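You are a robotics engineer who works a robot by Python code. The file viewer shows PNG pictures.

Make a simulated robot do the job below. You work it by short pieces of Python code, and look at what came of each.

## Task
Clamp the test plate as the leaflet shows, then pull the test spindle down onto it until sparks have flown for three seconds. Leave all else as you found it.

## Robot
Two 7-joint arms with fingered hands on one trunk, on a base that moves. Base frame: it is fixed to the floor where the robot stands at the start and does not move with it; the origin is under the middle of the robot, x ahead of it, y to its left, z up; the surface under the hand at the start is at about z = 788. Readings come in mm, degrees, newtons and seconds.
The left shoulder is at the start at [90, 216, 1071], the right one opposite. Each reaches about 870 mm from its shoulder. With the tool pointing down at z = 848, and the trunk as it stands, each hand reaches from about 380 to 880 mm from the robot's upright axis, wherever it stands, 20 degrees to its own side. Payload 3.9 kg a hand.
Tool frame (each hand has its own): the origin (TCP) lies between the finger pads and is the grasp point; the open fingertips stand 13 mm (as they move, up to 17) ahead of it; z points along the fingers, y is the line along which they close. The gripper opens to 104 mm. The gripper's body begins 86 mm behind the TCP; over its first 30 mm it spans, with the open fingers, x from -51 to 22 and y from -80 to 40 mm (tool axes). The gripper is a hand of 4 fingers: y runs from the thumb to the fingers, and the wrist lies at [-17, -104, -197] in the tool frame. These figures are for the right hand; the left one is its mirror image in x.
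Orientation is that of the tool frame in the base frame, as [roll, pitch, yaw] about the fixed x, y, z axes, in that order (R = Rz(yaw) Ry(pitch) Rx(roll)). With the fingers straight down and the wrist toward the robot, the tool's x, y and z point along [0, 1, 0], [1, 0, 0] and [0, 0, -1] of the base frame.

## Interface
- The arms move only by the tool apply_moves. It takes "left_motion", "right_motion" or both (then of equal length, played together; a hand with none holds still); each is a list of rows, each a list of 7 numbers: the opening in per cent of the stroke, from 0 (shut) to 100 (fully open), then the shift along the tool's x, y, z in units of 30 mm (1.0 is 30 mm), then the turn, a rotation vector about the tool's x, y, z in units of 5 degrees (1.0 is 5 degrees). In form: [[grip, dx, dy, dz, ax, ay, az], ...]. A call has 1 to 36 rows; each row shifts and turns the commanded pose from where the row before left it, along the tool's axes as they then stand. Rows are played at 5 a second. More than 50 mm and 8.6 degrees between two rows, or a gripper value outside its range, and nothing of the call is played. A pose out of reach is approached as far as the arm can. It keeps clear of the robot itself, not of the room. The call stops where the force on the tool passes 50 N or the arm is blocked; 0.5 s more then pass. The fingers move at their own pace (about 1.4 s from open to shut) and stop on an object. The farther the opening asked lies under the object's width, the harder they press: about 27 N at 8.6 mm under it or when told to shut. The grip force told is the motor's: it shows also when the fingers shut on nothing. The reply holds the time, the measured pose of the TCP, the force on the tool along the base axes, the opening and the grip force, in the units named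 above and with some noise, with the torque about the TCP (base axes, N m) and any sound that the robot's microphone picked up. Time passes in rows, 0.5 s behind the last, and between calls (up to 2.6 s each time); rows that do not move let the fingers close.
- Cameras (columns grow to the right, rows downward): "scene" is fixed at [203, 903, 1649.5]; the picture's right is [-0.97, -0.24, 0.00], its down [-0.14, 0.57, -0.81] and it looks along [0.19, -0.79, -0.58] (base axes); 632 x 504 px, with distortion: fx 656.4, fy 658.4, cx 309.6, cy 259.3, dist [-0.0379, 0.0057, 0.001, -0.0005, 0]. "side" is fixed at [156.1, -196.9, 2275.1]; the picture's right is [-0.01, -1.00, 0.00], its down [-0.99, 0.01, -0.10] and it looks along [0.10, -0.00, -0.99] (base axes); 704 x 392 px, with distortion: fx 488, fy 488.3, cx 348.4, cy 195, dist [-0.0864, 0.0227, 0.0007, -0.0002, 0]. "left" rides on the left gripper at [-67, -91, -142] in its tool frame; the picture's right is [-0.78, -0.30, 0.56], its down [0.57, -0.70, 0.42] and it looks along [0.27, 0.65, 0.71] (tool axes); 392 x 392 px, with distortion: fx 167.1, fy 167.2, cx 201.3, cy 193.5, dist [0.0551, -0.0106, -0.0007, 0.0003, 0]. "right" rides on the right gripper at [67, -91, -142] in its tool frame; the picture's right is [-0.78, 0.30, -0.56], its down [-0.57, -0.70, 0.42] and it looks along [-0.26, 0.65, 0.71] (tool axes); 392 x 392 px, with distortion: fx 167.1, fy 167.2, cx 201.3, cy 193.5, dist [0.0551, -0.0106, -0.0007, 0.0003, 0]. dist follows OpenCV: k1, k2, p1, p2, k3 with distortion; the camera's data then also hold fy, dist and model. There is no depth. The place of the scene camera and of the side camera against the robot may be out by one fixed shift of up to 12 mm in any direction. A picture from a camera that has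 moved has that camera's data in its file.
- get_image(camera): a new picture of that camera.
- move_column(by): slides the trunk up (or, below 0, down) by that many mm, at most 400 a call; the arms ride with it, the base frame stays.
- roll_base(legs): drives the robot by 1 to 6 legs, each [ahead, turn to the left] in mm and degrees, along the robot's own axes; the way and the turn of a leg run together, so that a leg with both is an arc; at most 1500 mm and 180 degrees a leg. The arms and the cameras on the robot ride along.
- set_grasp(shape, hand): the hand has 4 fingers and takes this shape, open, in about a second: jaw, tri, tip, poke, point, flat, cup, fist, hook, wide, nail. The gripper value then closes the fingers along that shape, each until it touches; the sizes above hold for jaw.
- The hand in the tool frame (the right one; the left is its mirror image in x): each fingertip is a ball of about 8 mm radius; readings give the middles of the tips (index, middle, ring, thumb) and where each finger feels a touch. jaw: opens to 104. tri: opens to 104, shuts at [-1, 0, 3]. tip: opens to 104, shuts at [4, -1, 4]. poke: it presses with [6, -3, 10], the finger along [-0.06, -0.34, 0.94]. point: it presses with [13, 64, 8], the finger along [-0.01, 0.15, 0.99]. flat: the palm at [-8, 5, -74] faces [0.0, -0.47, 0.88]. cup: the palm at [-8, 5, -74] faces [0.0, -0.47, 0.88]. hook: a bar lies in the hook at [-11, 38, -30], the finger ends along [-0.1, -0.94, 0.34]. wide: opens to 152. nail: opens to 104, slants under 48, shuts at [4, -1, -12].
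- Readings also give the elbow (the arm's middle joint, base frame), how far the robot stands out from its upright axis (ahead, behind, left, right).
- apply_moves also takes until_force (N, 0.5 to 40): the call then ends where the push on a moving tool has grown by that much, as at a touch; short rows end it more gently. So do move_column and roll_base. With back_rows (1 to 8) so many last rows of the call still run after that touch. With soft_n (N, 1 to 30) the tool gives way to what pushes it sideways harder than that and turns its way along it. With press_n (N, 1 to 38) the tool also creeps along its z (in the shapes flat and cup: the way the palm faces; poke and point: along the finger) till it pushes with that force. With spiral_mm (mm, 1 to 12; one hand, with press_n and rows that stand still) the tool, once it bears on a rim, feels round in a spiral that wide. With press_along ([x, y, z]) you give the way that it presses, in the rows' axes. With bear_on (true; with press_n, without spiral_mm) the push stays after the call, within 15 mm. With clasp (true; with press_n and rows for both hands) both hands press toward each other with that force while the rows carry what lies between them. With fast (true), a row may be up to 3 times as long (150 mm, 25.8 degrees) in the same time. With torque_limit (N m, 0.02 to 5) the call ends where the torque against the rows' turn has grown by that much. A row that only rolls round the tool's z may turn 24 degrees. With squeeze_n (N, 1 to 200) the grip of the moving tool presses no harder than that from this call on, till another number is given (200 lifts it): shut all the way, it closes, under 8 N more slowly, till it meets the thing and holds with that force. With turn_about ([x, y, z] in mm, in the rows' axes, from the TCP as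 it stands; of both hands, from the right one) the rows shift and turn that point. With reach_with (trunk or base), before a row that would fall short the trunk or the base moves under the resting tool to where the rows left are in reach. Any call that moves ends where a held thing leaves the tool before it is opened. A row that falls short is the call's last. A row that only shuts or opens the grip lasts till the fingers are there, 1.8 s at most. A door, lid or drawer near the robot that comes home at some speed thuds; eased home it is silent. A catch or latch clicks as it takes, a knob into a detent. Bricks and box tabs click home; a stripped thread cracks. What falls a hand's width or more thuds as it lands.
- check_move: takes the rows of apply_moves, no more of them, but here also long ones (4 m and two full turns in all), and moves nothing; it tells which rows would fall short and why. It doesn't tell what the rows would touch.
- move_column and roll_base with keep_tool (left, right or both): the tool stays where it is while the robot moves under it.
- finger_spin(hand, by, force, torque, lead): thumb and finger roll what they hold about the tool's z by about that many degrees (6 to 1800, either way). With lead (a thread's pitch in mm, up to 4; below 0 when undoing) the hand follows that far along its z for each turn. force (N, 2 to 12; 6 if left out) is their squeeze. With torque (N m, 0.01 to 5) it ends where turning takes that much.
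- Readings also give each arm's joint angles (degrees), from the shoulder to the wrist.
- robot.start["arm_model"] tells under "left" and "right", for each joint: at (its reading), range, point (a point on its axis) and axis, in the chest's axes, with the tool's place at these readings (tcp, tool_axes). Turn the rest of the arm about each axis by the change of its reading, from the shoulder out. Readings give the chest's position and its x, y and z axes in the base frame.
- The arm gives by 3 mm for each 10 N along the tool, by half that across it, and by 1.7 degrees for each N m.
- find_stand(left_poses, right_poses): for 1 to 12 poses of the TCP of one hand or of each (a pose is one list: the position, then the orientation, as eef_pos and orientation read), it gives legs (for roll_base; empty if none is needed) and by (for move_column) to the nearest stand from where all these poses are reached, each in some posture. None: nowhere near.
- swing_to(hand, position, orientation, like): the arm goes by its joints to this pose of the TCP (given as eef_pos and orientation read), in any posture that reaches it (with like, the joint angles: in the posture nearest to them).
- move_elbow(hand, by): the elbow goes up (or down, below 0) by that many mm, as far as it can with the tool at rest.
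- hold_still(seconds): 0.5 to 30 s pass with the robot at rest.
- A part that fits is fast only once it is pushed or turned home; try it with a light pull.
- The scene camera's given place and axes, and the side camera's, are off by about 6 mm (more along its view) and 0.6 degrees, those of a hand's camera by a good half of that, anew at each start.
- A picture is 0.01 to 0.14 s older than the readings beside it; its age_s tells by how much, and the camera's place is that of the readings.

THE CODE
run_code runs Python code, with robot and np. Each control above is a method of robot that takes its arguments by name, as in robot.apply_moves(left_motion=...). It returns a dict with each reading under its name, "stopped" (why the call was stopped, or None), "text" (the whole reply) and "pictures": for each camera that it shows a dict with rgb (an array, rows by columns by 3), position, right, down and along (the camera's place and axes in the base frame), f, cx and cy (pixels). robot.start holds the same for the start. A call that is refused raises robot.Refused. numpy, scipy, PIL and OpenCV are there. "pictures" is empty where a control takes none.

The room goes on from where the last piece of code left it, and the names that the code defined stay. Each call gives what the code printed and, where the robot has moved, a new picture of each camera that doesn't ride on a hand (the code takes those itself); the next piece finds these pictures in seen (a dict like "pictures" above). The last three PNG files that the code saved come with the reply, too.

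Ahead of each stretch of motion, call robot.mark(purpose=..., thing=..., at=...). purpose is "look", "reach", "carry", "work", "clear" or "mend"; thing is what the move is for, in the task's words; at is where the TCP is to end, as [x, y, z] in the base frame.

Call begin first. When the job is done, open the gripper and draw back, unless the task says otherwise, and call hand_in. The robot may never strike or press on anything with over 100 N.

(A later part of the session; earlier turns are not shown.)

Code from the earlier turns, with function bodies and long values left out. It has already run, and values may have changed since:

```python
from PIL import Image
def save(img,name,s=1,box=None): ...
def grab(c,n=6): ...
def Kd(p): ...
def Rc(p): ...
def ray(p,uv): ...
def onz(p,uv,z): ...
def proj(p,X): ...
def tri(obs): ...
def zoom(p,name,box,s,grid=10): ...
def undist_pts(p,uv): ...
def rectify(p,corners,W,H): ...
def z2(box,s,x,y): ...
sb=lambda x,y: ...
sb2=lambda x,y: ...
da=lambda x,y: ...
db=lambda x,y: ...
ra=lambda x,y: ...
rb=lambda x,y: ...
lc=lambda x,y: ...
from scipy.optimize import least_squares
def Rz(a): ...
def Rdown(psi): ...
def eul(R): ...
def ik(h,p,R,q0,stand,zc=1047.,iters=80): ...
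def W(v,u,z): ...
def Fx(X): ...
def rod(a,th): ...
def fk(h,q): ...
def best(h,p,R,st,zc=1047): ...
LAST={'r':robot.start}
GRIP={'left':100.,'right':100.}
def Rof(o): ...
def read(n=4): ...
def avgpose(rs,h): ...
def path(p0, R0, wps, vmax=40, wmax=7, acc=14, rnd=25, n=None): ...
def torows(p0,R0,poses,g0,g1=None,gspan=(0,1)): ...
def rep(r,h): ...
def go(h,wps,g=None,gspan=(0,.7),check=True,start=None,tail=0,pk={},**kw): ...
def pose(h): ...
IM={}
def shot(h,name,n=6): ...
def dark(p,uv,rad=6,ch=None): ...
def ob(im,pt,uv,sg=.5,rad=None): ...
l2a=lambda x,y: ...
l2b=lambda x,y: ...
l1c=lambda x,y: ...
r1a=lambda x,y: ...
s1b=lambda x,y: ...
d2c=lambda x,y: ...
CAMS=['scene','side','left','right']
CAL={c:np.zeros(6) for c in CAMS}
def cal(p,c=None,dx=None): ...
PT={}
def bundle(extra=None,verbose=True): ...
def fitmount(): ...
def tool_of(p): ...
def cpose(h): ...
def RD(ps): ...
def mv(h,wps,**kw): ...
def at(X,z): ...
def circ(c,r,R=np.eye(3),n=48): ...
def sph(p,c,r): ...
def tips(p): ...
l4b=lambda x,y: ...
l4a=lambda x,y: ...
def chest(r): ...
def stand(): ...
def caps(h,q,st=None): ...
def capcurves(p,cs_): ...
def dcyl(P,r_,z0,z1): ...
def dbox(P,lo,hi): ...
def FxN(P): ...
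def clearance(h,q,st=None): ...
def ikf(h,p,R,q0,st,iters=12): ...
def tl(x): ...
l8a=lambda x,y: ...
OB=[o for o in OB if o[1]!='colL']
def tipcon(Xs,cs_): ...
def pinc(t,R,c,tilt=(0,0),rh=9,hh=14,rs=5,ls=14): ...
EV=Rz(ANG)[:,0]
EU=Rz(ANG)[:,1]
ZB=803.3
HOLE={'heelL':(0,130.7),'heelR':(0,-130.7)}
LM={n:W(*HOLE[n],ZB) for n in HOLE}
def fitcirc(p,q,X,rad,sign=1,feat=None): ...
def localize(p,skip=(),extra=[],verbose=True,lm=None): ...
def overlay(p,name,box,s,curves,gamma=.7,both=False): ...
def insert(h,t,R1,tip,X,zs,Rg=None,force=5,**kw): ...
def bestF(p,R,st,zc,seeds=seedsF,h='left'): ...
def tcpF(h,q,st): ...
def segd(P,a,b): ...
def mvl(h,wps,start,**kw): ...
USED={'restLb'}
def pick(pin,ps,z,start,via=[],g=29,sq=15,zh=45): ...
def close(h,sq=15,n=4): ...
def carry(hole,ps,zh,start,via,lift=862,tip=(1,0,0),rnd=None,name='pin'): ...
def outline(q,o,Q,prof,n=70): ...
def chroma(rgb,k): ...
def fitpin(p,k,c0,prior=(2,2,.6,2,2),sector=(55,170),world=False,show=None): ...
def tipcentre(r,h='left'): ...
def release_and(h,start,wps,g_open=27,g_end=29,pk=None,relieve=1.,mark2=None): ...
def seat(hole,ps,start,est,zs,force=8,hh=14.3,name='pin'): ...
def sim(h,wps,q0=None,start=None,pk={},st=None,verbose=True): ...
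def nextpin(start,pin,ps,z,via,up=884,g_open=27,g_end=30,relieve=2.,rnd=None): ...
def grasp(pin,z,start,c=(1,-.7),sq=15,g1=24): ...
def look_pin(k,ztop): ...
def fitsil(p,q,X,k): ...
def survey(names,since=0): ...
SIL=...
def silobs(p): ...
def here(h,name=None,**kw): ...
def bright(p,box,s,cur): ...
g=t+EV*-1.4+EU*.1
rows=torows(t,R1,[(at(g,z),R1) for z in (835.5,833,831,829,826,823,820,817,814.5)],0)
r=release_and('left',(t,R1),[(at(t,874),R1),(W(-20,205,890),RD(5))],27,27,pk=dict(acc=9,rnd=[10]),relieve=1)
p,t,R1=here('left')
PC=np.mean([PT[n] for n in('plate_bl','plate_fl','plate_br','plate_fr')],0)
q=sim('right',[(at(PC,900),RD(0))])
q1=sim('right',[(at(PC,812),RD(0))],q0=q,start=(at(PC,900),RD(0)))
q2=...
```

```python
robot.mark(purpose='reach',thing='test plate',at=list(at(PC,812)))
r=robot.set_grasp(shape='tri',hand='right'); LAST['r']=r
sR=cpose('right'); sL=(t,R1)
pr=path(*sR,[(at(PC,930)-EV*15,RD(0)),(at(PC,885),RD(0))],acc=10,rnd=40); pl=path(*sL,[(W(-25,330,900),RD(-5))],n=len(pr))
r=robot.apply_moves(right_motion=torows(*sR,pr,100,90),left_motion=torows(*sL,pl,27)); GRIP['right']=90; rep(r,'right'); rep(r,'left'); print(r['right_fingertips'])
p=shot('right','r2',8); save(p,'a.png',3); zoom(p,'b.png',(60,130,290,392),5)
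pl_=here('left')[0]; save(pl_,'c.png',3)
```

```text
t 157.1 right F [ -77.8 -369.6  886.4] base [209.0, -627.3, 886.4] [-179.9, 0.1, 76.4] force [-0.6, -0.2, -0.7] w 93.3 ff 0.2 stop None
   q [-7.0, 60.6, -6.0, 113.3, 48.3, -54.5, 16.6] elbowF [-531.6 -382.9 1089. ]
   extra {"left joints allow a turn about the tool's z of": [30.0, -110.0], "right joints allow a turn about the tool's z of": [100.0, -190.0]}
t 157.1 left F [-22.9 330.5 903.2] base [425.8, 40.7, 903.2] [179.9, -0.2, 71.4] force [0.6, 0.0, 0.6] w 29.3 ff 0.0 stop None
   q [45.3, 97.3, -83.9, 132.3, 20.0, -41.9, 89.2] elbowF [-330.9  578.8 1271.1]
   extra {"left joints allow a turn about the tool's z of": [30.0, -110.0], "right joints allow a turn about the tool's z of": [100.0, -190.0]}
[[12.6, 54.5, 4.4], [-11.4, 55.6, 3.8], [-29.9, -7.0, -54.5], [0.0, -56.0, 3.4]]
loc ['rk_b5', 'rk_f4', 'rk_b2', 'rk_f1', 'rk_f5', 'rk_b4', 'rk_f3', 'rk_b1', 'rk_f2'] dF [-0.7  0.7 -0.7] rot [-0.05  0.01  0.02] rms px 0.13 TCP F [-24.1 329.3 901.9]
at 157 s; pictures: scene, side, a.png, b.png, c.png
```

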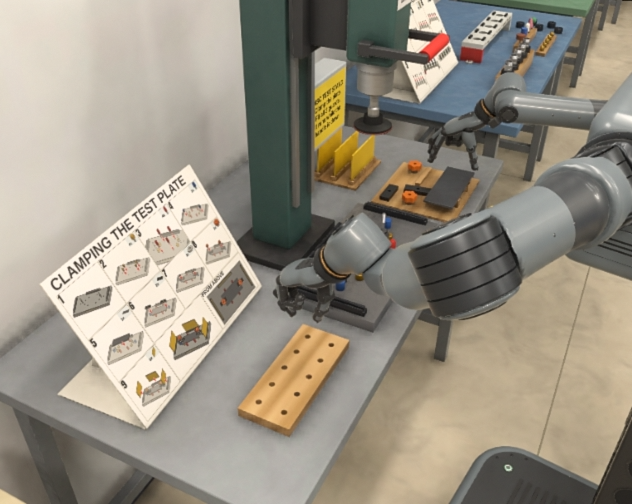

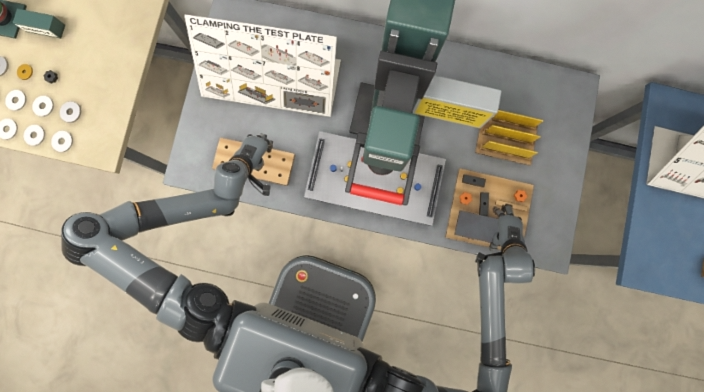

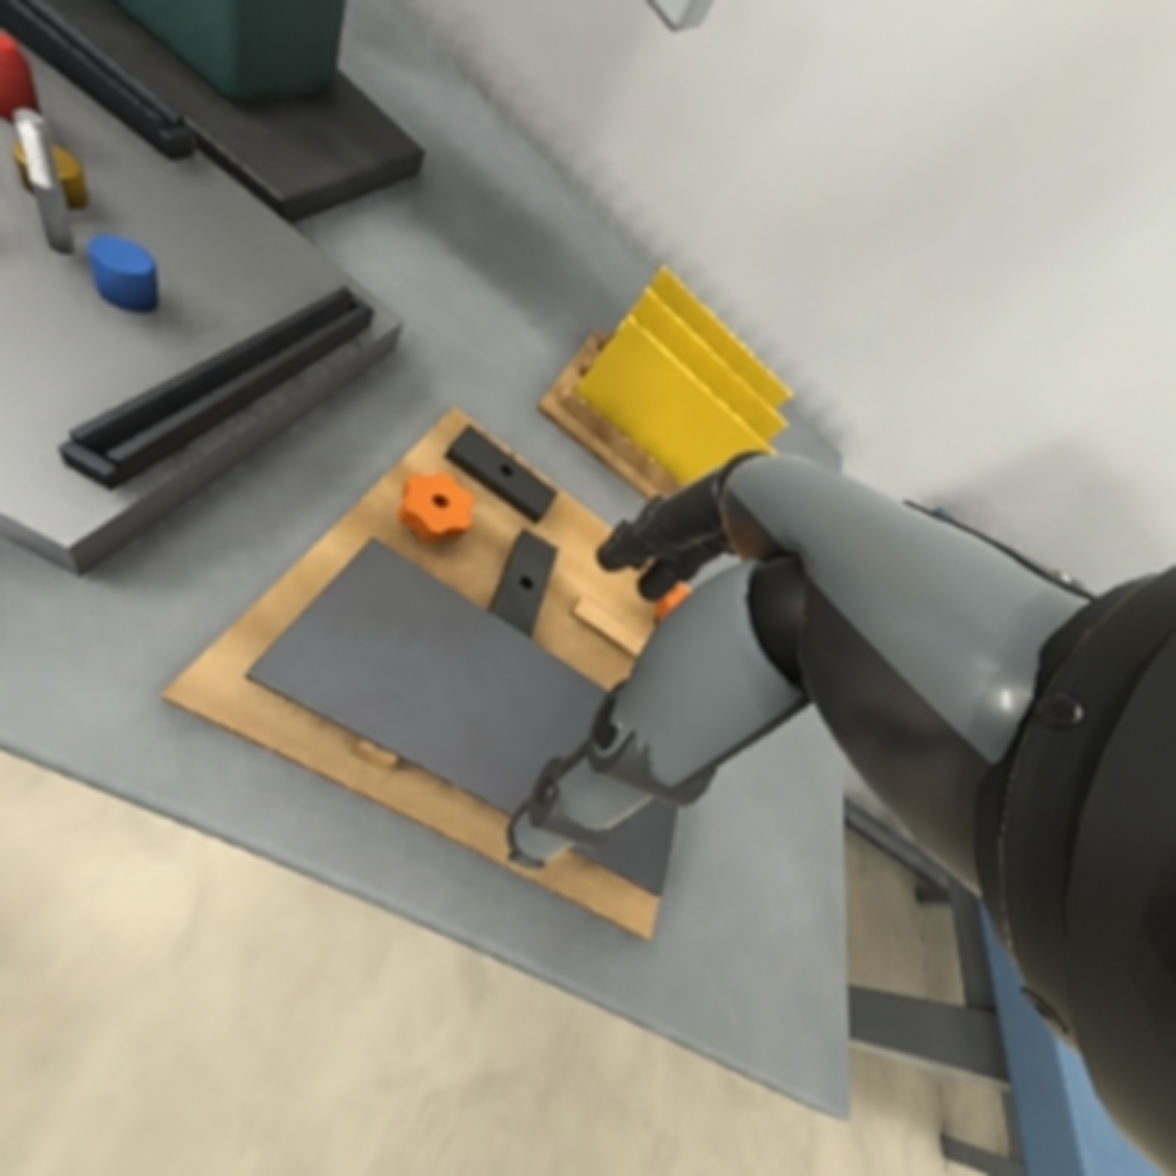

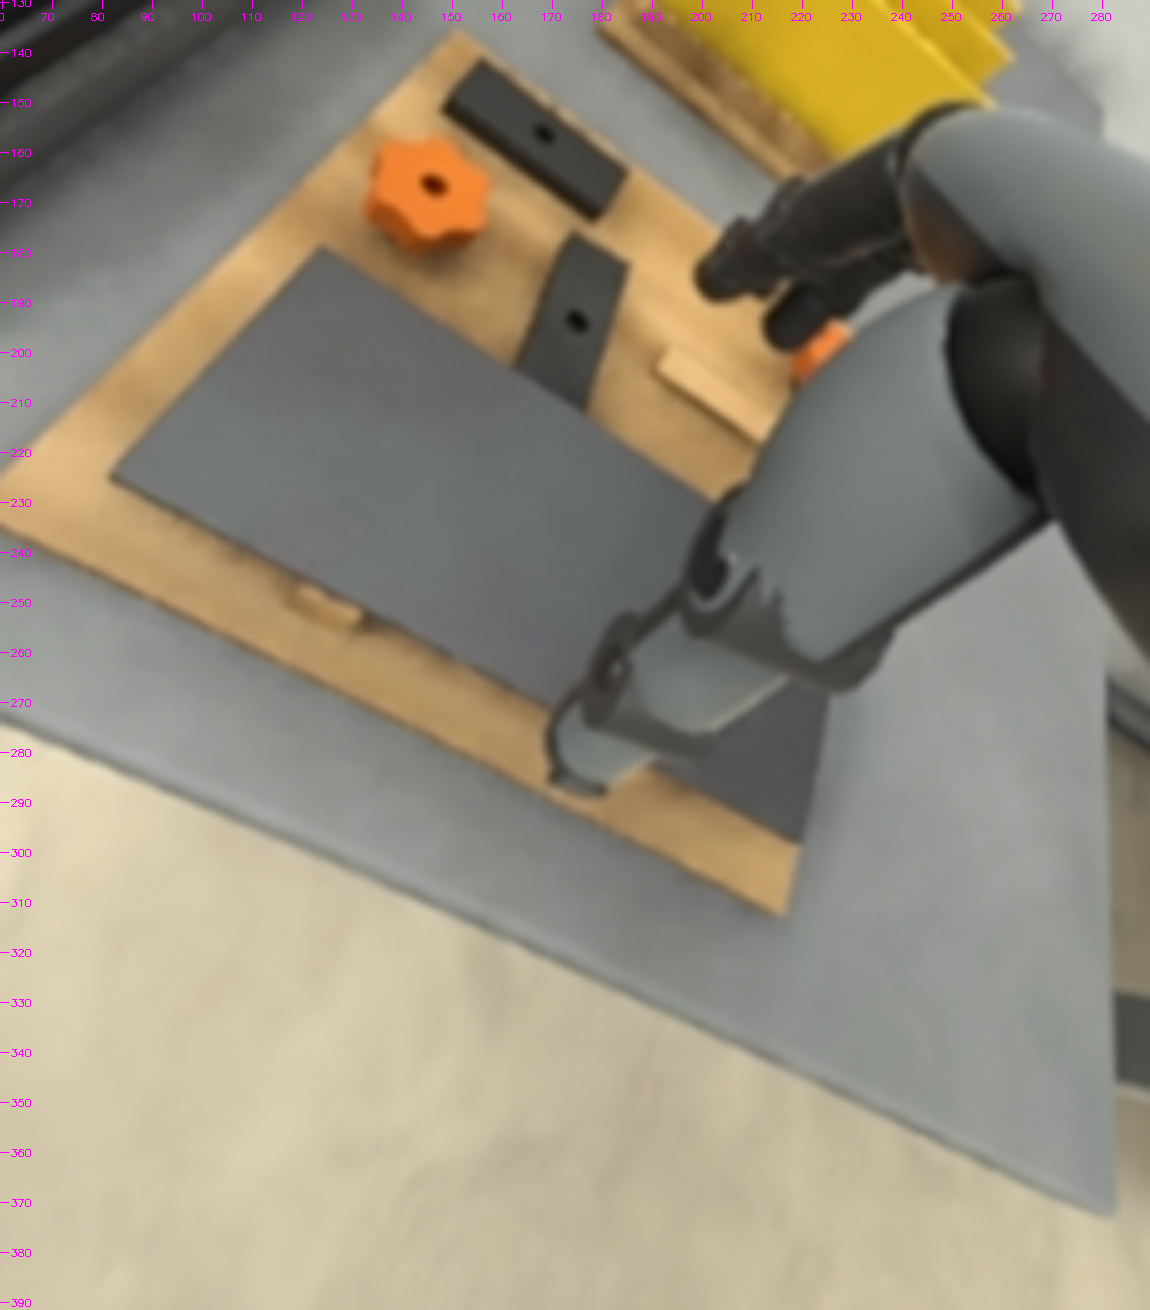

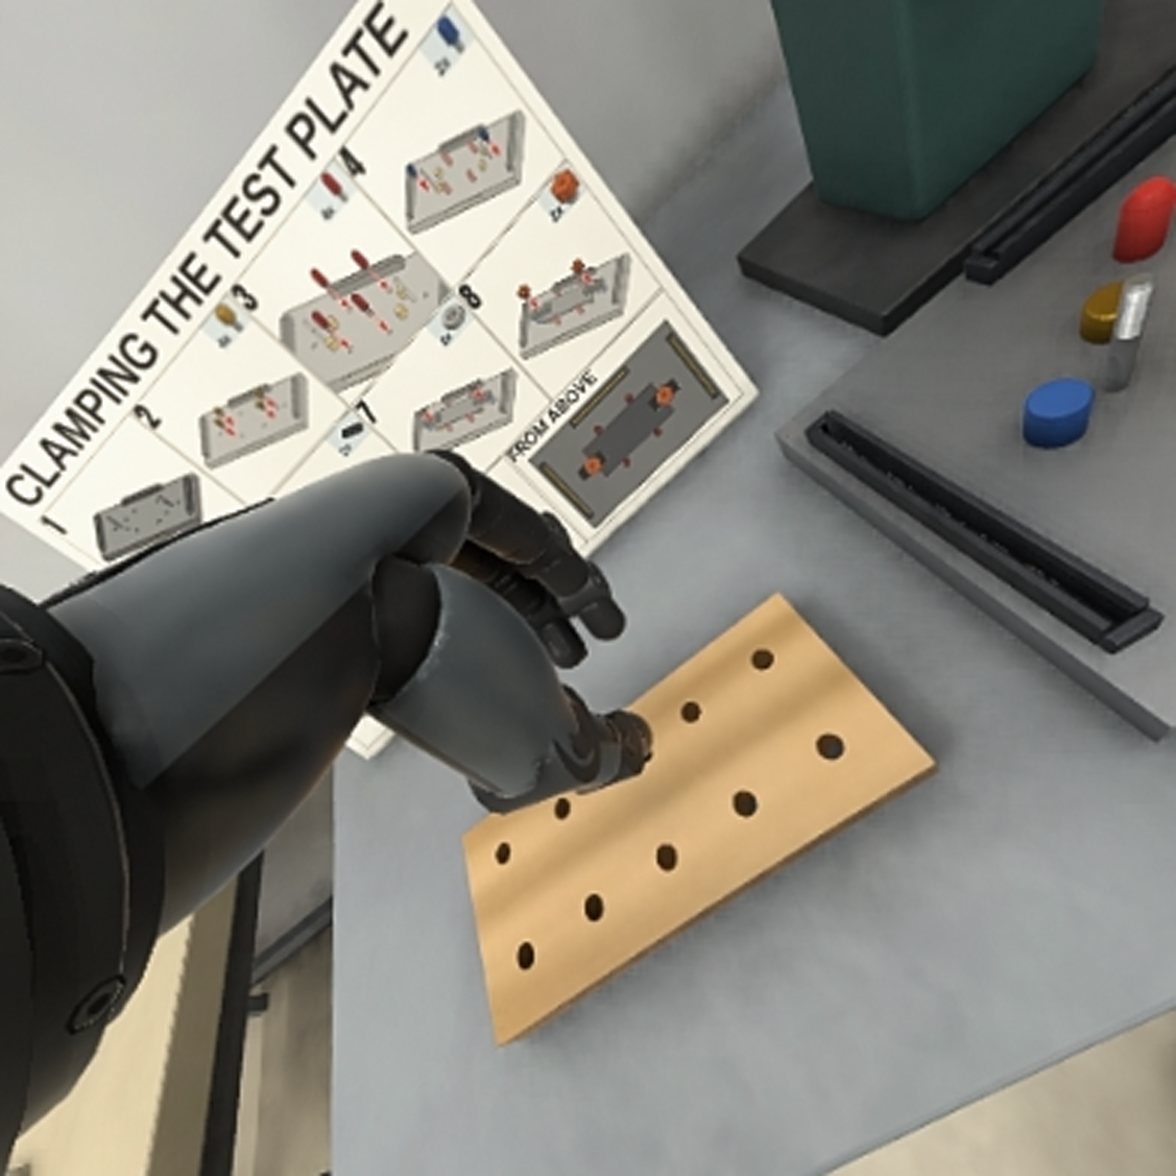

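```python
p=IM['r2']; q=cal(p)
cur=[sph(q,x,7.2) for x in tips(p)]
a=overlay(p,None,(192,168,232,208),16,cur,.5,True); Image.fromarray(a).save('a.png')
zoom(p,'b.png',(0,20,160,200),7)
zoom(p,'c.png',(170,75,280,170),10)
```

```text
at 157 s; pictures: a.png, b.png, c.png
```

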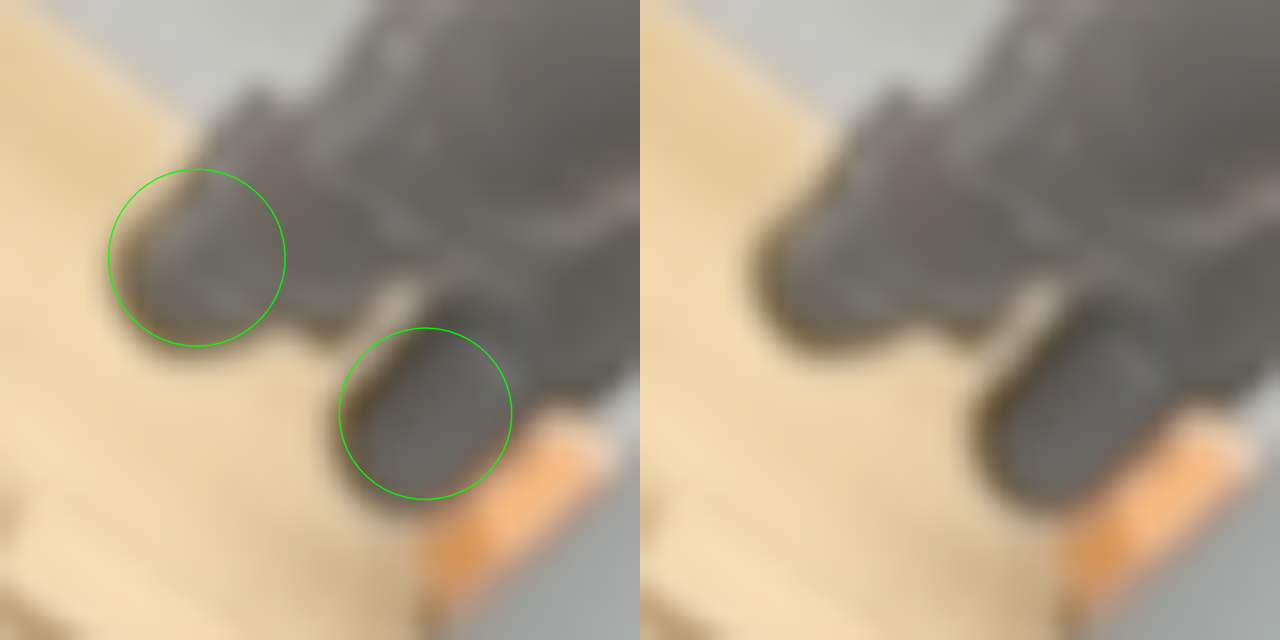

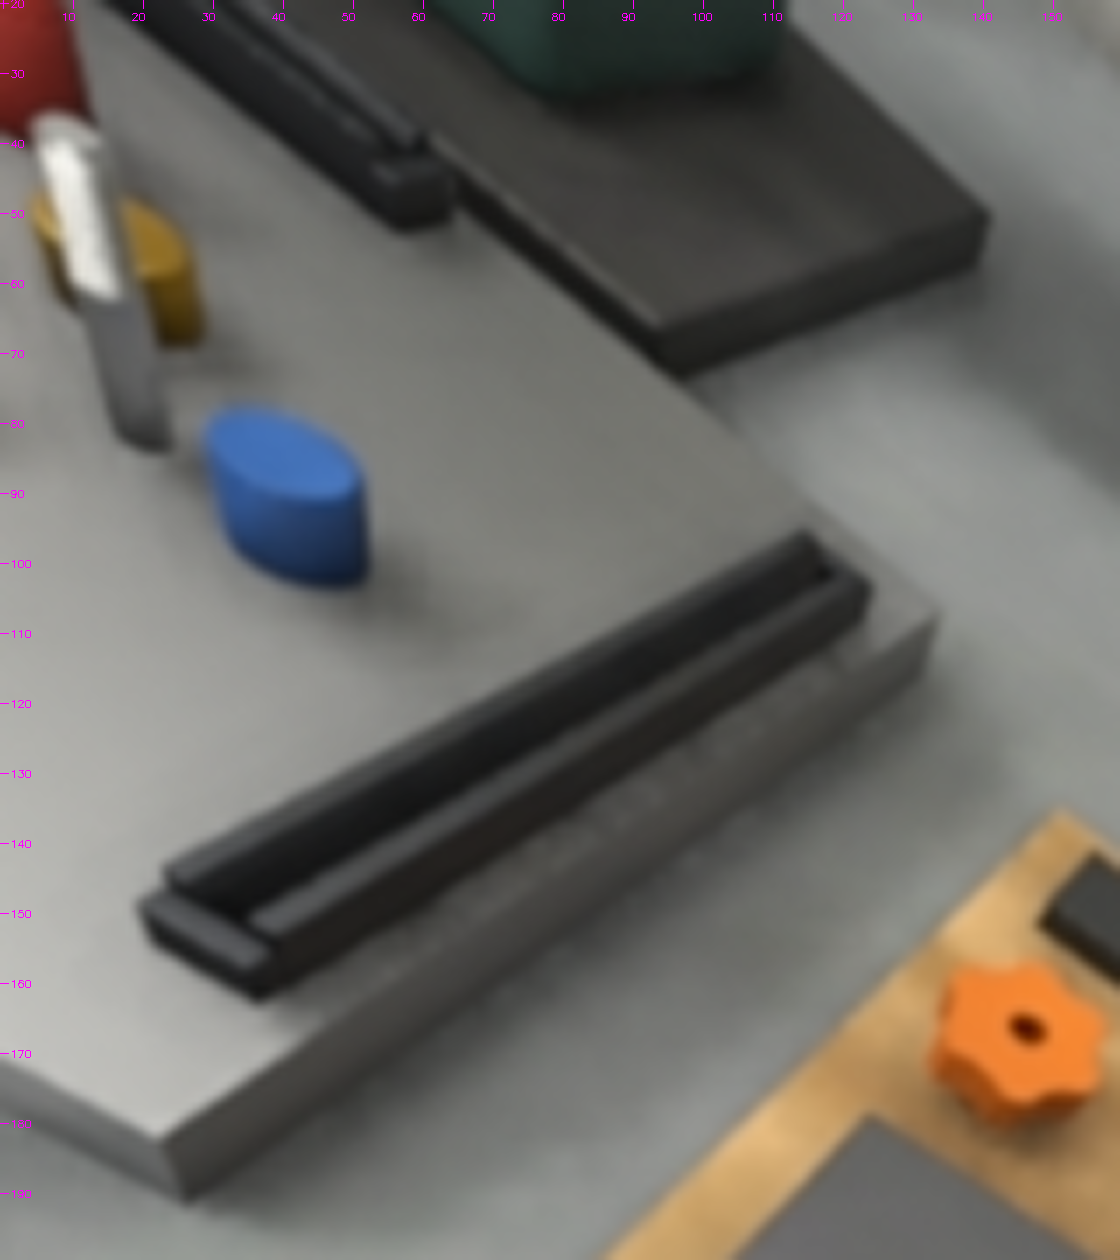

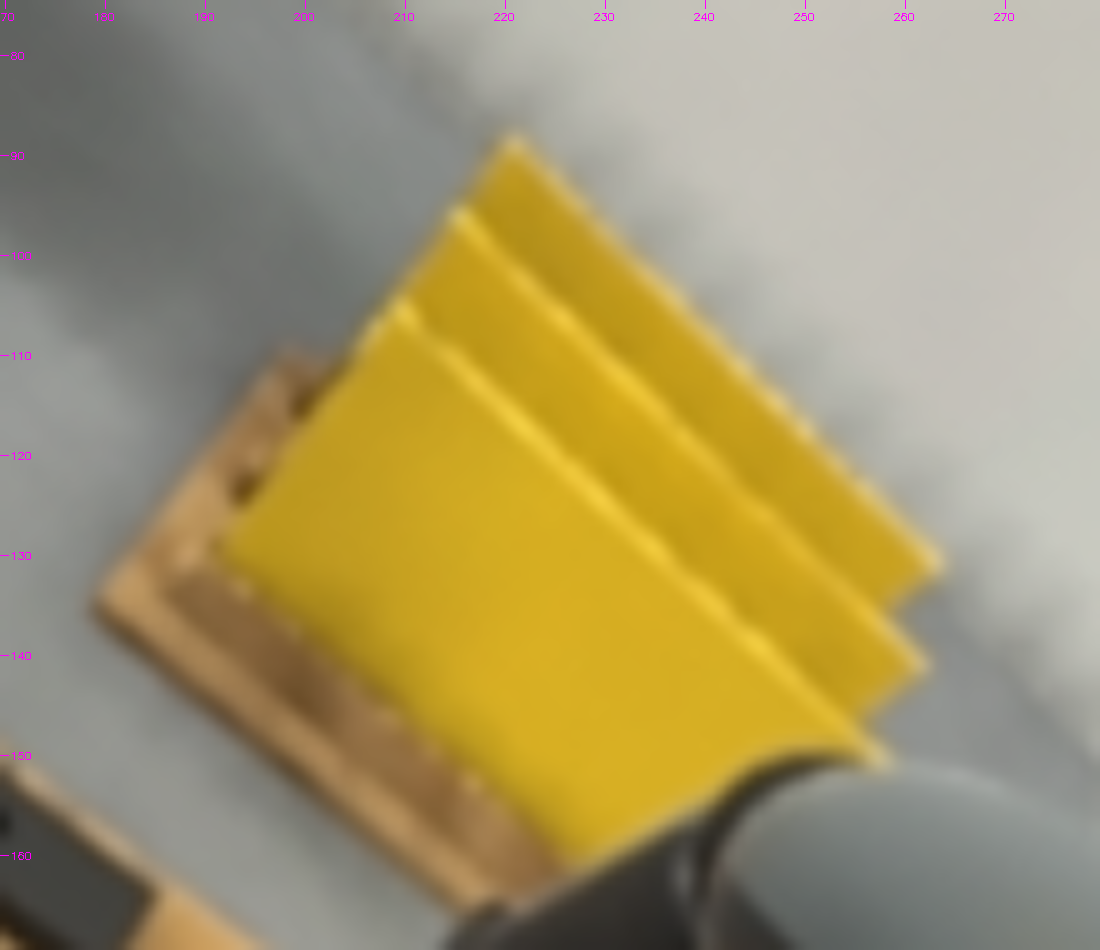

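```python
r2a=lambda x,y:z2((0,0),3,x,y); r2b=lambda x,y:z2((60,130),5,x,y); r2c=lambda x,y:z2((0,20),7,x,y); r2d=lambda x,y:z2((170,75),10,x,y)
for pt,xy in dict(knob1=(434,185),strap1=(545,133),strap2=(577,321)).items(): ob('r2',pt,r2b(*xy),rad=3.3)
for pt,xy in dict(plate_bl=(321,245),plate_fl=(108,475),plate_fr=(803,842),tray_bl=(459,28),tray_fr=(786,917)).items(): ob('r2',pt,r2b(*xy),.5)
for pt,xy in dict(baseRf=(160,1142),baseRb=(942,610),studRtop=(66,131)).items(): ob('r2',pt,r2c(*xy),.5)
ob('r2','tray_fl',r2a(161,693),.7)
for pt,xy in dict(g1topL=(402,304),g2topL=(459,209),g3topL=(513,135),g2topR=(928,664),g3topR=(945,566)).items(): ob('r2',pt,r2d(*xy),.5)
for pt,xy in dict(tray_bl=(172,477),tray_fl=(75,964),tray_fr=(607,1079),tray_br=(694,596)).items(): ob('D2',pt,d2c(*xy),.6)
for pt,xy in dict(tray_bl=(653,526),tray_fl=(405,783),tray_fr=(918,1044),tray_br=(1003,770)).items(): ob('r1',pt,r1a(*xy),.7)
for pt,xy in dict(tray_bl=(644,85),tray_fl=(42,887),tray_br=(1077,515)).items(): ob('r0',pt,rb(*xy),.7)
for pt,xy in dict(tray_bl=(115,555),tray_br=(480,128),tray_fr=(1318,328),tray_fl=(1025,797)).items(): ob('S',pt,z2((360,150),11,*xy),.7)
TIPR=[proj(cal(IM['r2']),x)[0]+np.array([-.3,.6]) for x in tips(IM['r2'])[:2]]
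CL=CAL['left'].copy(); FIX={n:LM[n] for n in HOLE}
def ext2(Xs,cs_):
    p=IM['r2']; q=cal(p,cs_[3]); T=tips(p); hz=np.array([Xs[n][2] for n in Xs if n.startswith('tray')])
    return np.r_[(proj(q,T[0])[0]-TIPR[0])/.4,(proj(q,T[1])[0]-TIPR[1])/.4,(cs_[2]-CL)/.01,np.concatenate([(Xs[n]-FIX[n])/.05 for n in FIX]),(hz-hz.mean())/.3]
import inspect
def bundle(extra=None,sdx=.8):
    cnt={}
    for o in OB: cnt.setdefault(o[1],[]).append(o)
    names=[n for n,v in cnt.items() if len(v)>1]; idx={n:i for i,n in enumerate(names)}
    X=np.array([PT[n] if n in PT else tri([(cal(IM[o[0]]),o[2]) for o in cnt[n]])[0] for n in names])
    ims=sorted({o[0] for o in OB}); hims=[i for i in ims if IM[i]['h'] in('left','right')]
    by={i:[o for o in OB if o[0]==i and o[1] in idx] for i in ims}
    pre={i:([idx[o[1]] for o in v],np.array([o[2] for o in v]),np.array([o[3] for o in v])[:,None]) for i,v in by.items() if v}
    def res(x,full=False):
        cs_=x[:24].reshape(4,6); dx=x[24:24+6*len(hims)].reshape(-1,6); X=x[24+6*len(hims):].reshape(-1,3); out=[];det={}
        for i,(ii,uv,sg) in pre.items():
            c=cs_[CAMS.index(IM[i]['h'])]
            p=cal(IM[i],c+(dx[hims.index(i)] if i in hims else 0))
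            e=proj(p,X[ii])-uv; det[i]=e; out.append((e/sg).ravel())
        out.append((cs_[:2]/[8,8,10,.6,.6,.6]).ravel()); out.append((cs_[2:]/[2.5,2.5,3.5,.35,.35,.35]).ravel()); out.append((dx/[sdx,sdx,sdx,.07,.07,.07]).ravel())
        hz=np.array([X[idx[n],2] for n in names if n.startswith(('heel','rest','pin','base'))]); out.append((hz-hz.mean())/.2)
        for pre_ in ('g_','b_','r_','rack','plate','knob','strap','stud'):
            hz=np.array([X[idx[n],2] for n in names if n.startswith(pre_)]); out.append((hz-hz.mean())/.3)
        if extra: out.append(extra({n:X[i] for n,i in idx.items()},cs_))
        return det if full else np.concatenate(out)
    x0=np.r_[np.concatenate([CAL[c] for c in CAMS]),np.zeros(6*len(hims)),X.ravel()]
    s=least_squares(res,x0,loss='soft_l1',f_scale=1.5,x_scale='jac',max_nfev=30); x=s.x
    for i,c in enumerate(CAMS): CAL[c]=x[6*i:6*i+6]
    X=x[24+6*len(hims):].reshape(-1,3); dx=x[24:24+6*len(hims)].reshape(-1,6)
    for n,i in idx.items(): PT[n]=X[i]
    sd=np.sqrt(np.diag(np.linalg.pinv(s.jac.T@s.jac)))
    for i,c in enumerate(CAMS): print(c,np.array2string(CAL[c],precision=2),np.array2string(sd[6*i:6*i+6],precision=2))
    det=res(x,True)
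    for i,e in det.items(): print(i,'rms %.2f'%np.sqrt((e**2).mean()),dx[hims.index(i)][:3] if i in hims else '',[(o[1],np.round(k,1)) for o,k in zip(by[i],e) if np.abs(k).max()>3*o[3]])
    for i in hims:
        if IM[i]['h']=='right':
            q=cal(IM[i],CAL['right']+dx[hims.index(i)]); q0=cal(IM[i]); t,R=tool_of(IM[i]); Q=Rc(q).T@Rc(q0); IM[i]['loc']=(q,q['position']+Q@(t-q0['position']),Q@R)
    return {n:sd[24+6*len(hims)+3*i:][:3] for n,i in idx.items()}
sd=bundle(ext2); CAL['left']=CL
for n in PT:
    if n.startswith(('plate','knob','strap','tray','stud','g1','g2','g3','handle','base')): print(n,Fx(PT[n]),sd[n])
print(Fx(IM['r2']['loc'][1]),Fx(tool_of(IM['r2'])[0]))
```

```text
scene [ -2.82 -14.57  -2.09   0.53  -0.1   -0.13] [2.15 2.79 2.6  0.11 0.09 0.1 ]
side [ 5.21  4.29 -4.27 -0.46 -0.   -0.22] [4.83 4.25 1.51 0.16 0.18 0.05]
left [ 0.42  1.54  1.96 -0.08 -0.59  0.01] [0.01 0.01 0.01 0.01 0.01 0.01]
right [ 1.61  1.56 -4.85  0.59  0.23  0.02] [0.69 0.57 0.83 0.11 0.14 0.08]
D rms 0.22  []
D2 rms 0.17  []
S rms 0.23  []
S1 rms 0.36  []
l0 rms 0.29 [ 0.7 -0.2 -0.1] []
l1 rms 0.20 [0.1 0.  0.3] []
l2 rms 0.17 [ 0.1 -0.1 -0.1] []
l4 rms 0.12 [ 0.5  0.  -0.1] []
l8 rms 0.22 [-0.5  0.1  0.4] []
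r0 rms 0.20 [ 0.2  0.3 -0.2] []
r1 rms 0.28 [ 0.1  0.4 -0.3] []
r2 rms 0.15 [-0.7  0.4  0.4] []
studRtop [   0.  -105.2  854.5] [0.4 0.4 0.5]
baseRf [-104.5 -200.3  803.3] [0.4 0.4 0.2]
baseRb [ 104.1 -199.4  803.3] [1.  0.7 0.2]
baseLb [104.4 199.6 803.3] [0.8 0.9 0.2]
knob2 [  43.9 -446.7  812.4] [0.5 0.8 0.7]
knob1 [  -1.  -282.2  812.4] [0.4 0.4 0.7]
strap2 [  -2.2 -344.7  798.1] [0.4 0.5 0.7]
plate_bl [ -41.6 -270.   812.7] [0.6 0.6 0.9]
plate_fl [-116.8 -270.   812.6] [0.5 0.5 0.9]
plate_br [ -42.2 -469.1  812.7] [1.4 1.6 0.9]
plate_fr [-116.  -470.2  812.7] [0.7 1.2 0.9]
handleL [-107.9   53.1 1287.7] [1.4 2.2 1.8]
handleR [-107.9  -55.7 1288.4] [1.5 2.3 1.8]
g1topL [ 170.6 -305.3  871.5] [1.5 1.  1.2]
g2topL [ 220.6 -304.6  871.5] [1.6 1.1 1.3]
g2topR [ 219.5 -453.   871.7] [1.5 1.6 1.6]
baseLf [-105.   199.6  803.3] [0.7 0.9 0.2]
strap1 [  60.4 -299.3  798.2] [0.6 0.5 0.7]
g1topR [ 170.  -453.9  872.6] [2.2 2.  3. ]
g3topR [ 269.9 -454.   872.3] [2.1 1.7 1.9]
studLtop [ -0.2 105.  854.4] [0.4 0.4 0.5]
g3topL [ 283.6 -304.8  866.3] [23.   5.2  8.9]
tray_bl [  91.1 -249.9  785.5] [1.  0.7 0.9]
tray_fr [-129.  -490.3  785.5] [0.8 1.2 1. ]
tray_fl [-128.7 -249.6  785.5] [0.5 0.5 0.9]
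tray_br [  91.1 -490.3  785.6] [1.1 1.5 1. ]
[ -78.3 -368.5  885.9] [ -77.9 -368.8  886.8]
at 157 s; pictures: none, as the robot has not moved
```

```python
PC=W(-79.15,-370,812.7); z,t,R1=IM['r2']['loc']
r=go('right',[(at(PC,813),RD(0))],start=(t,R1),g=86,pk=dict(acc=7,vmax=25)); print(r['right_fingertips'])
LMR={n:PT[n] for n in('knob1','strap1','strap2','knob2')}
def darkobs(p,lm,rad=3.6):
    q=cal(p); out=[]
    for n,X in lm.items():
        if np.dot(X-q['position'],q['along'])<40: continue
        uv=proj(q,X)[0]
        if uv.min()<8 or uv.max()>383: continue
        rr=max(rad,1.5*4.3*167/np.dot(X-q['position'],q['along'])); d=np.array(dark(p,uv,rr,ch=0)); g=p['rgb'][...,0].astype(float)
        c=g[int(round(d[1])),int(round(d[0]))]; ring=np.array([g[int(round(d[1]+(rr+.5)*np.sin(a))),int(round(d[0]+(rr+.5)*np.cos(a)))] for a in np.linspace(0,6.28,12)])
        if np.linalg.norm(d-uv)<3.5 and ring.min()-c>18 and ring.std()<.3*(ring.mean()-c): out.append((n,X,d,.25))
    return out
def hereR(name=None,n=6):
    p=shot('right',name or 'x%d'%len(IM),n); z,t,R=localize(p,skip=set(LM),extra=darkobs(p,LMR)+silobs(p)); return p,t,R
p,t,R1=hereR()
def rect(c,R,a,b): return np.array([np.array(c)+R@[x*a,y*b,0] for x,y in [(1,s) for s in np.linspace(-1,1,9)]+[(s,1) for s in np.linspace(1,-1,17)]+[(-1,s) for s in np.linspace(1,-1,9)]+[(s,-1) for s in np.linspace(-1,1,17)]])
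overlay(p,'a.png',(20,80,290,350),4,[rect(PC,RD(0),100,37.25),rect(PC-[0,0,5],RD(0),100,37.25)]+[sph(p['loc'][0],t+R1@np.array(f),7.2) for f in r['right_fingertips']],.7)
save(p,'b.png',3)
```

```text
t 158.8 right F [ -80.6 -369.8  813.5] base [206.2, -626.8, 813.5] [180.0, 0.4, 77.0] force [0.2, -0.5, 0.4] w 88.4 ff 0.1 stop None
   q [-6.3, 54.8, -12.6, 105.0, 42.7, -46.7, 13.3] elbowF [-529.5 -362.7 1061. ]
   extra {"right joints allow a turn about the tool's z of": [200.0, -180.0]}
[[12.0, 51.6, 4.0], [-10.4, 52.8, 4.3], [-29.9, -7.0, -54.5], [-0.6, -53.1, 3.0]]
loc ['knob1', 'strap1', 'strap2'] dF [0.6 0.2 0.2] rot [ 0.   -0.02 -0.02] rms px 0.05 TCP F [ -80.2 -370.2  812.4]
at 159 s; pictures: scene, side, a.png, b.png
```

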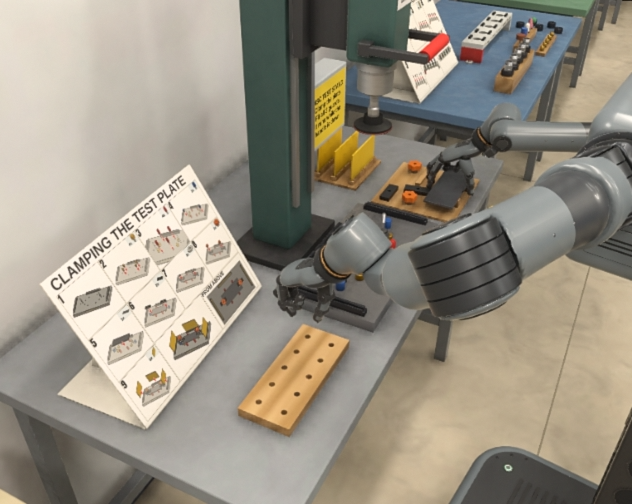

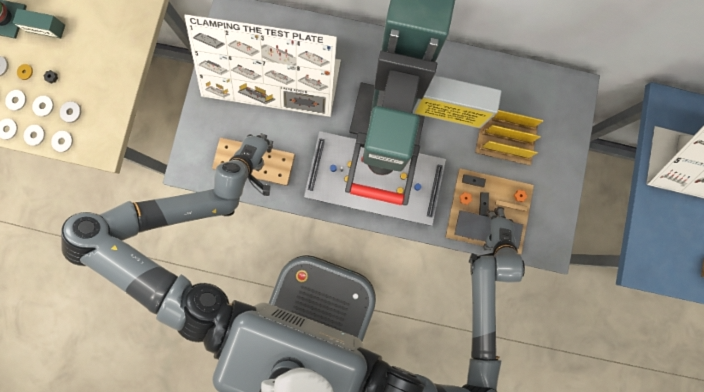

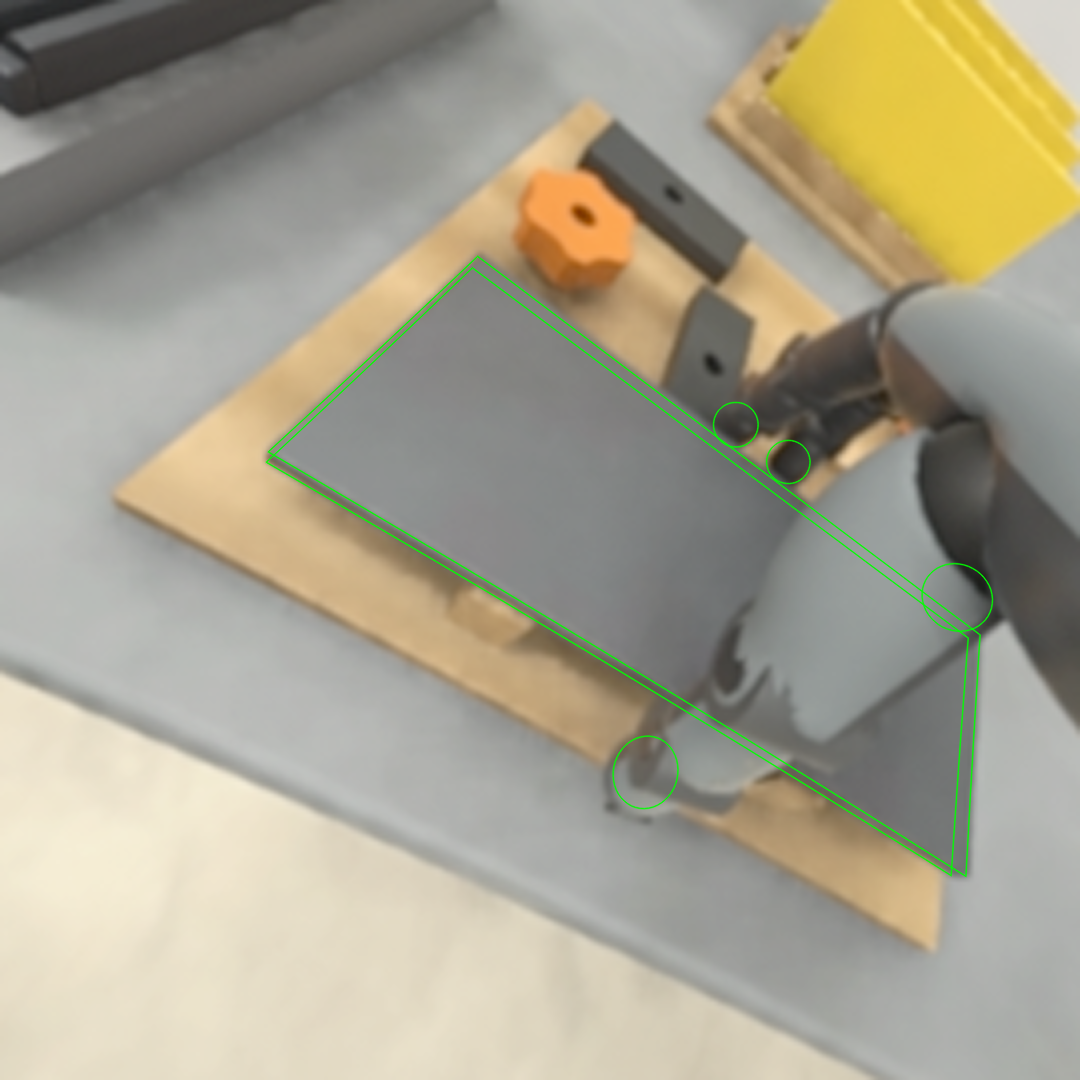

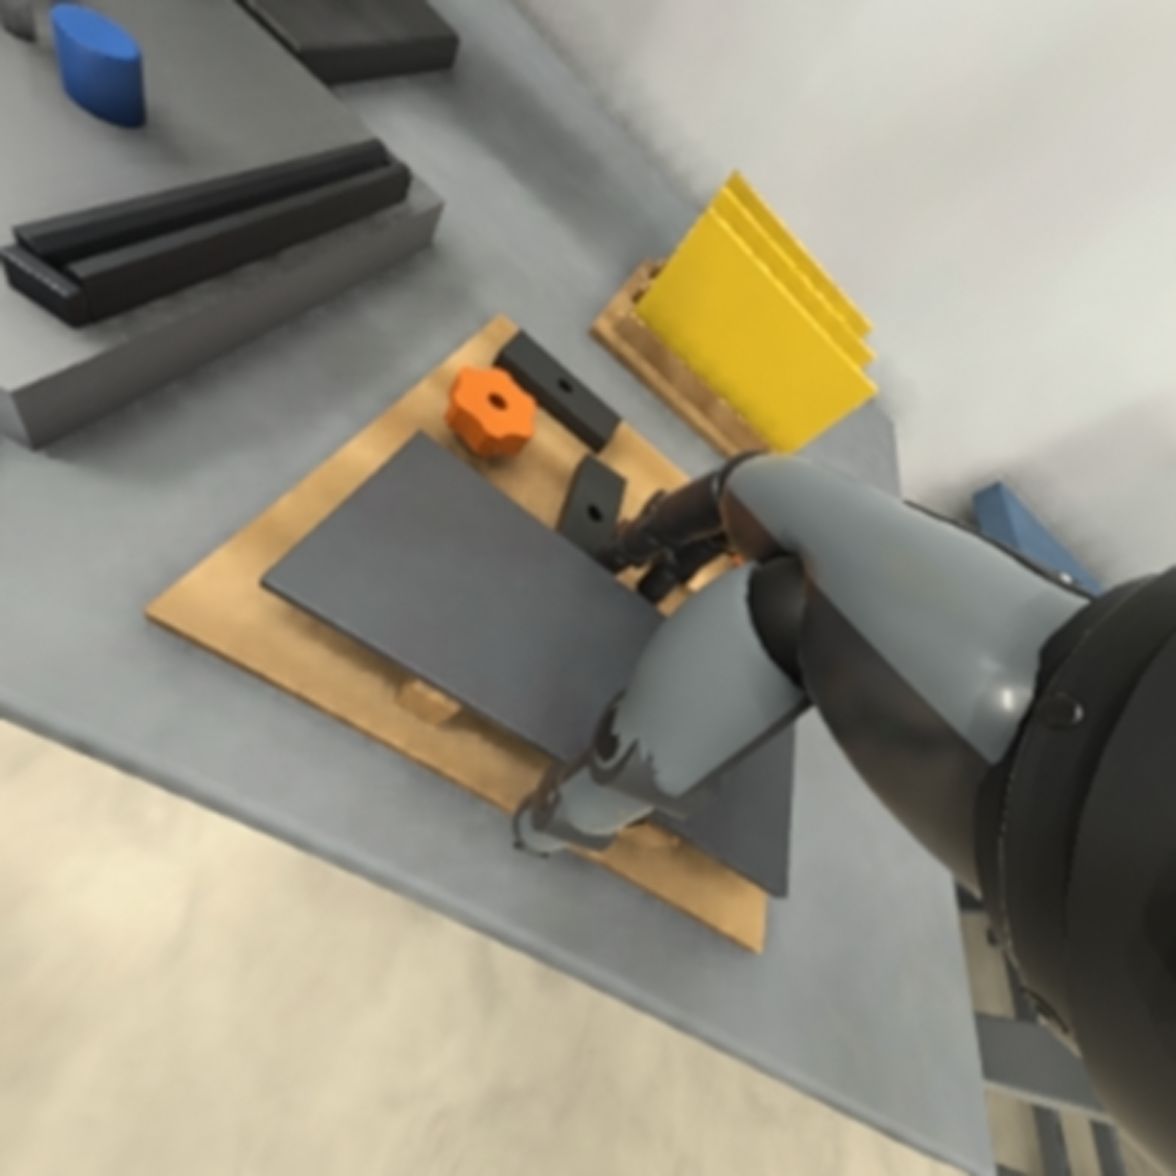

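```python
rows=torows(t,R1,[(at(PC,812.4),RD(0))],80)+[[0,0,0,0,0,0,0]]*3
r=robot.apply_moves(right_motion=rows,squeeze_n=35); GRIP['right']=0; rep(r,'right'); print(r['right_fingertips'])
p,t,R1=hereR()
overlay(p,'a.png',(20,80,290,350),4,[rect(PC,RD(0),100,37.25),rect(PC-[0,0,5],RD(0),100,37.25)]+[sph(p['loc'][0],t+R1@np.array(f),7.2) for f in r['right_fingertips']],.7)
```

```text
t 160.8 right F [ -78.6 -369.7  812.7] base [208.2, -627.2, 812.7] [179.9, -0.2, 76.5] force [-1.0, 1.9, 0.1] w 69.2 ff 26.8 stop None
   q [-6.1, 54.6, -12.6, 104.7, 43.0, -46.6, 13.5] elbowF [-528.8 -361.5 1058.9]
   extra {'left_mean force': [-0.06, 0.16, 0.13], 'right_mean force': [-0.56, 0.59, 0.0], 'right_touch': [[11.0, 40.0, 1.8], [-11.4, 38.9, 2.0], None, [-0.7, -36.4, 1.9]], "right joints allow a turn about the tool's z of": [200.0, -180.0]}
[[10.9, 42.8, 3.9], [-11.5, 43.5, 4.0], [-30.1, -7.2, -61.2], [0.1, -42.5, 2.5]]
loc ['knob1', 'strap1', 'strap2'] dF [0.9 0.9 0.8] rot [ 0.02 -0.06 -0.  ] rms px 0.05 TCP F [ -78.8 -370.2  811. ]
at 161 s; pictures: scene, side, a.png
```

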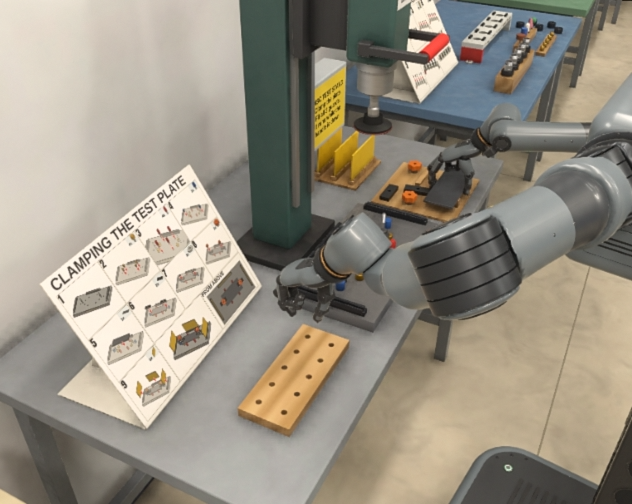

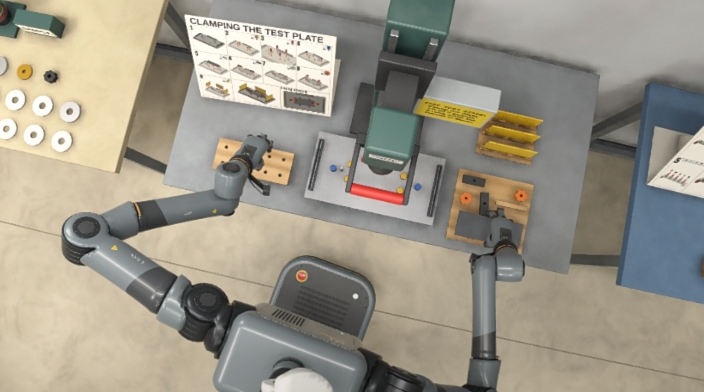

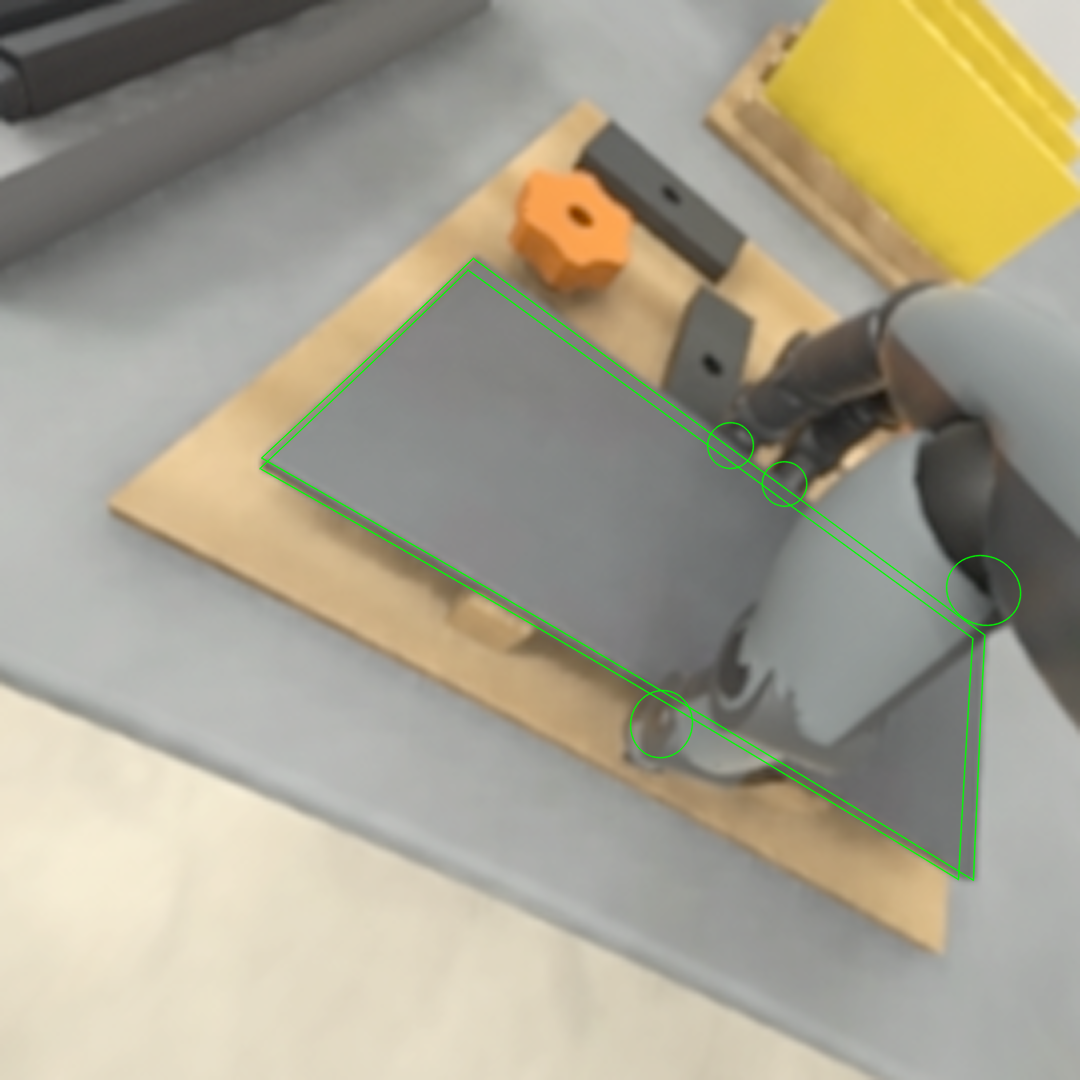

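```python
robot.mark(purpose='carry',thing='test plate onto the brass rests',at=list(W(0,0,821)))
zs=[813.5,817,823,832,843,855,864,869]
rows=torows(t,R1,[(at(t,z),R1) for z in zs],0)
r=robot.apply_moves(right_motion=rows); rep(r,'right'); print(r['right_fingertips'],r['right_wrist_torque'])
p,t,R1=hereR()
overlay(p,'a.png',(20,80,290,350),4,[rect(t+R1@[.2,-.3,-1.5],R1,100,37.25),rect(t+R1@[.2,-.3,3.5],R1,100,37.25)],.7)
Sx=grab('scene',8); Sx['h']='scene'; zoom(Sx,'b.png',(360,120,490,230),9)
```

```text
t 163.5 right F [ -79.  -369.6  872.3] base [207.8, -627.0, 872.3] [179.8, -0.2, 76.5] force [1.1, -1.1, -7.6] w 53.1 ff 27.0 stop None
   q [-7.5, 59.5, -7.0, 112.1, 47.3, -52.4, 15.7] elbowF [-536.  -376.7 1082.6]
   extra {'right_touch': [[10.6, 40.0, -10.1], [-10.7, 41.5, -12.2], None, [-0.6, -35.0, 0.2]], "right joints allow a turn about the tool's z of": [210.0, -190.0]}
[[10.2, 38.5, 2.3], [-10.9, 32.4, 2.8], [-30.2, -3.9, -64.3], [-1.3, -40.0, 2.1]] [-0.04, 0.06, -0.01]
loc ['strap1'] dF [0.7 1.2 0.3] rot [ 0.03 -0.05  0.03] rms px 0.08 TCP F [ -79.  -370.1  871.4]
at 164 s; pictures: scene, side, a.png, b.png
```

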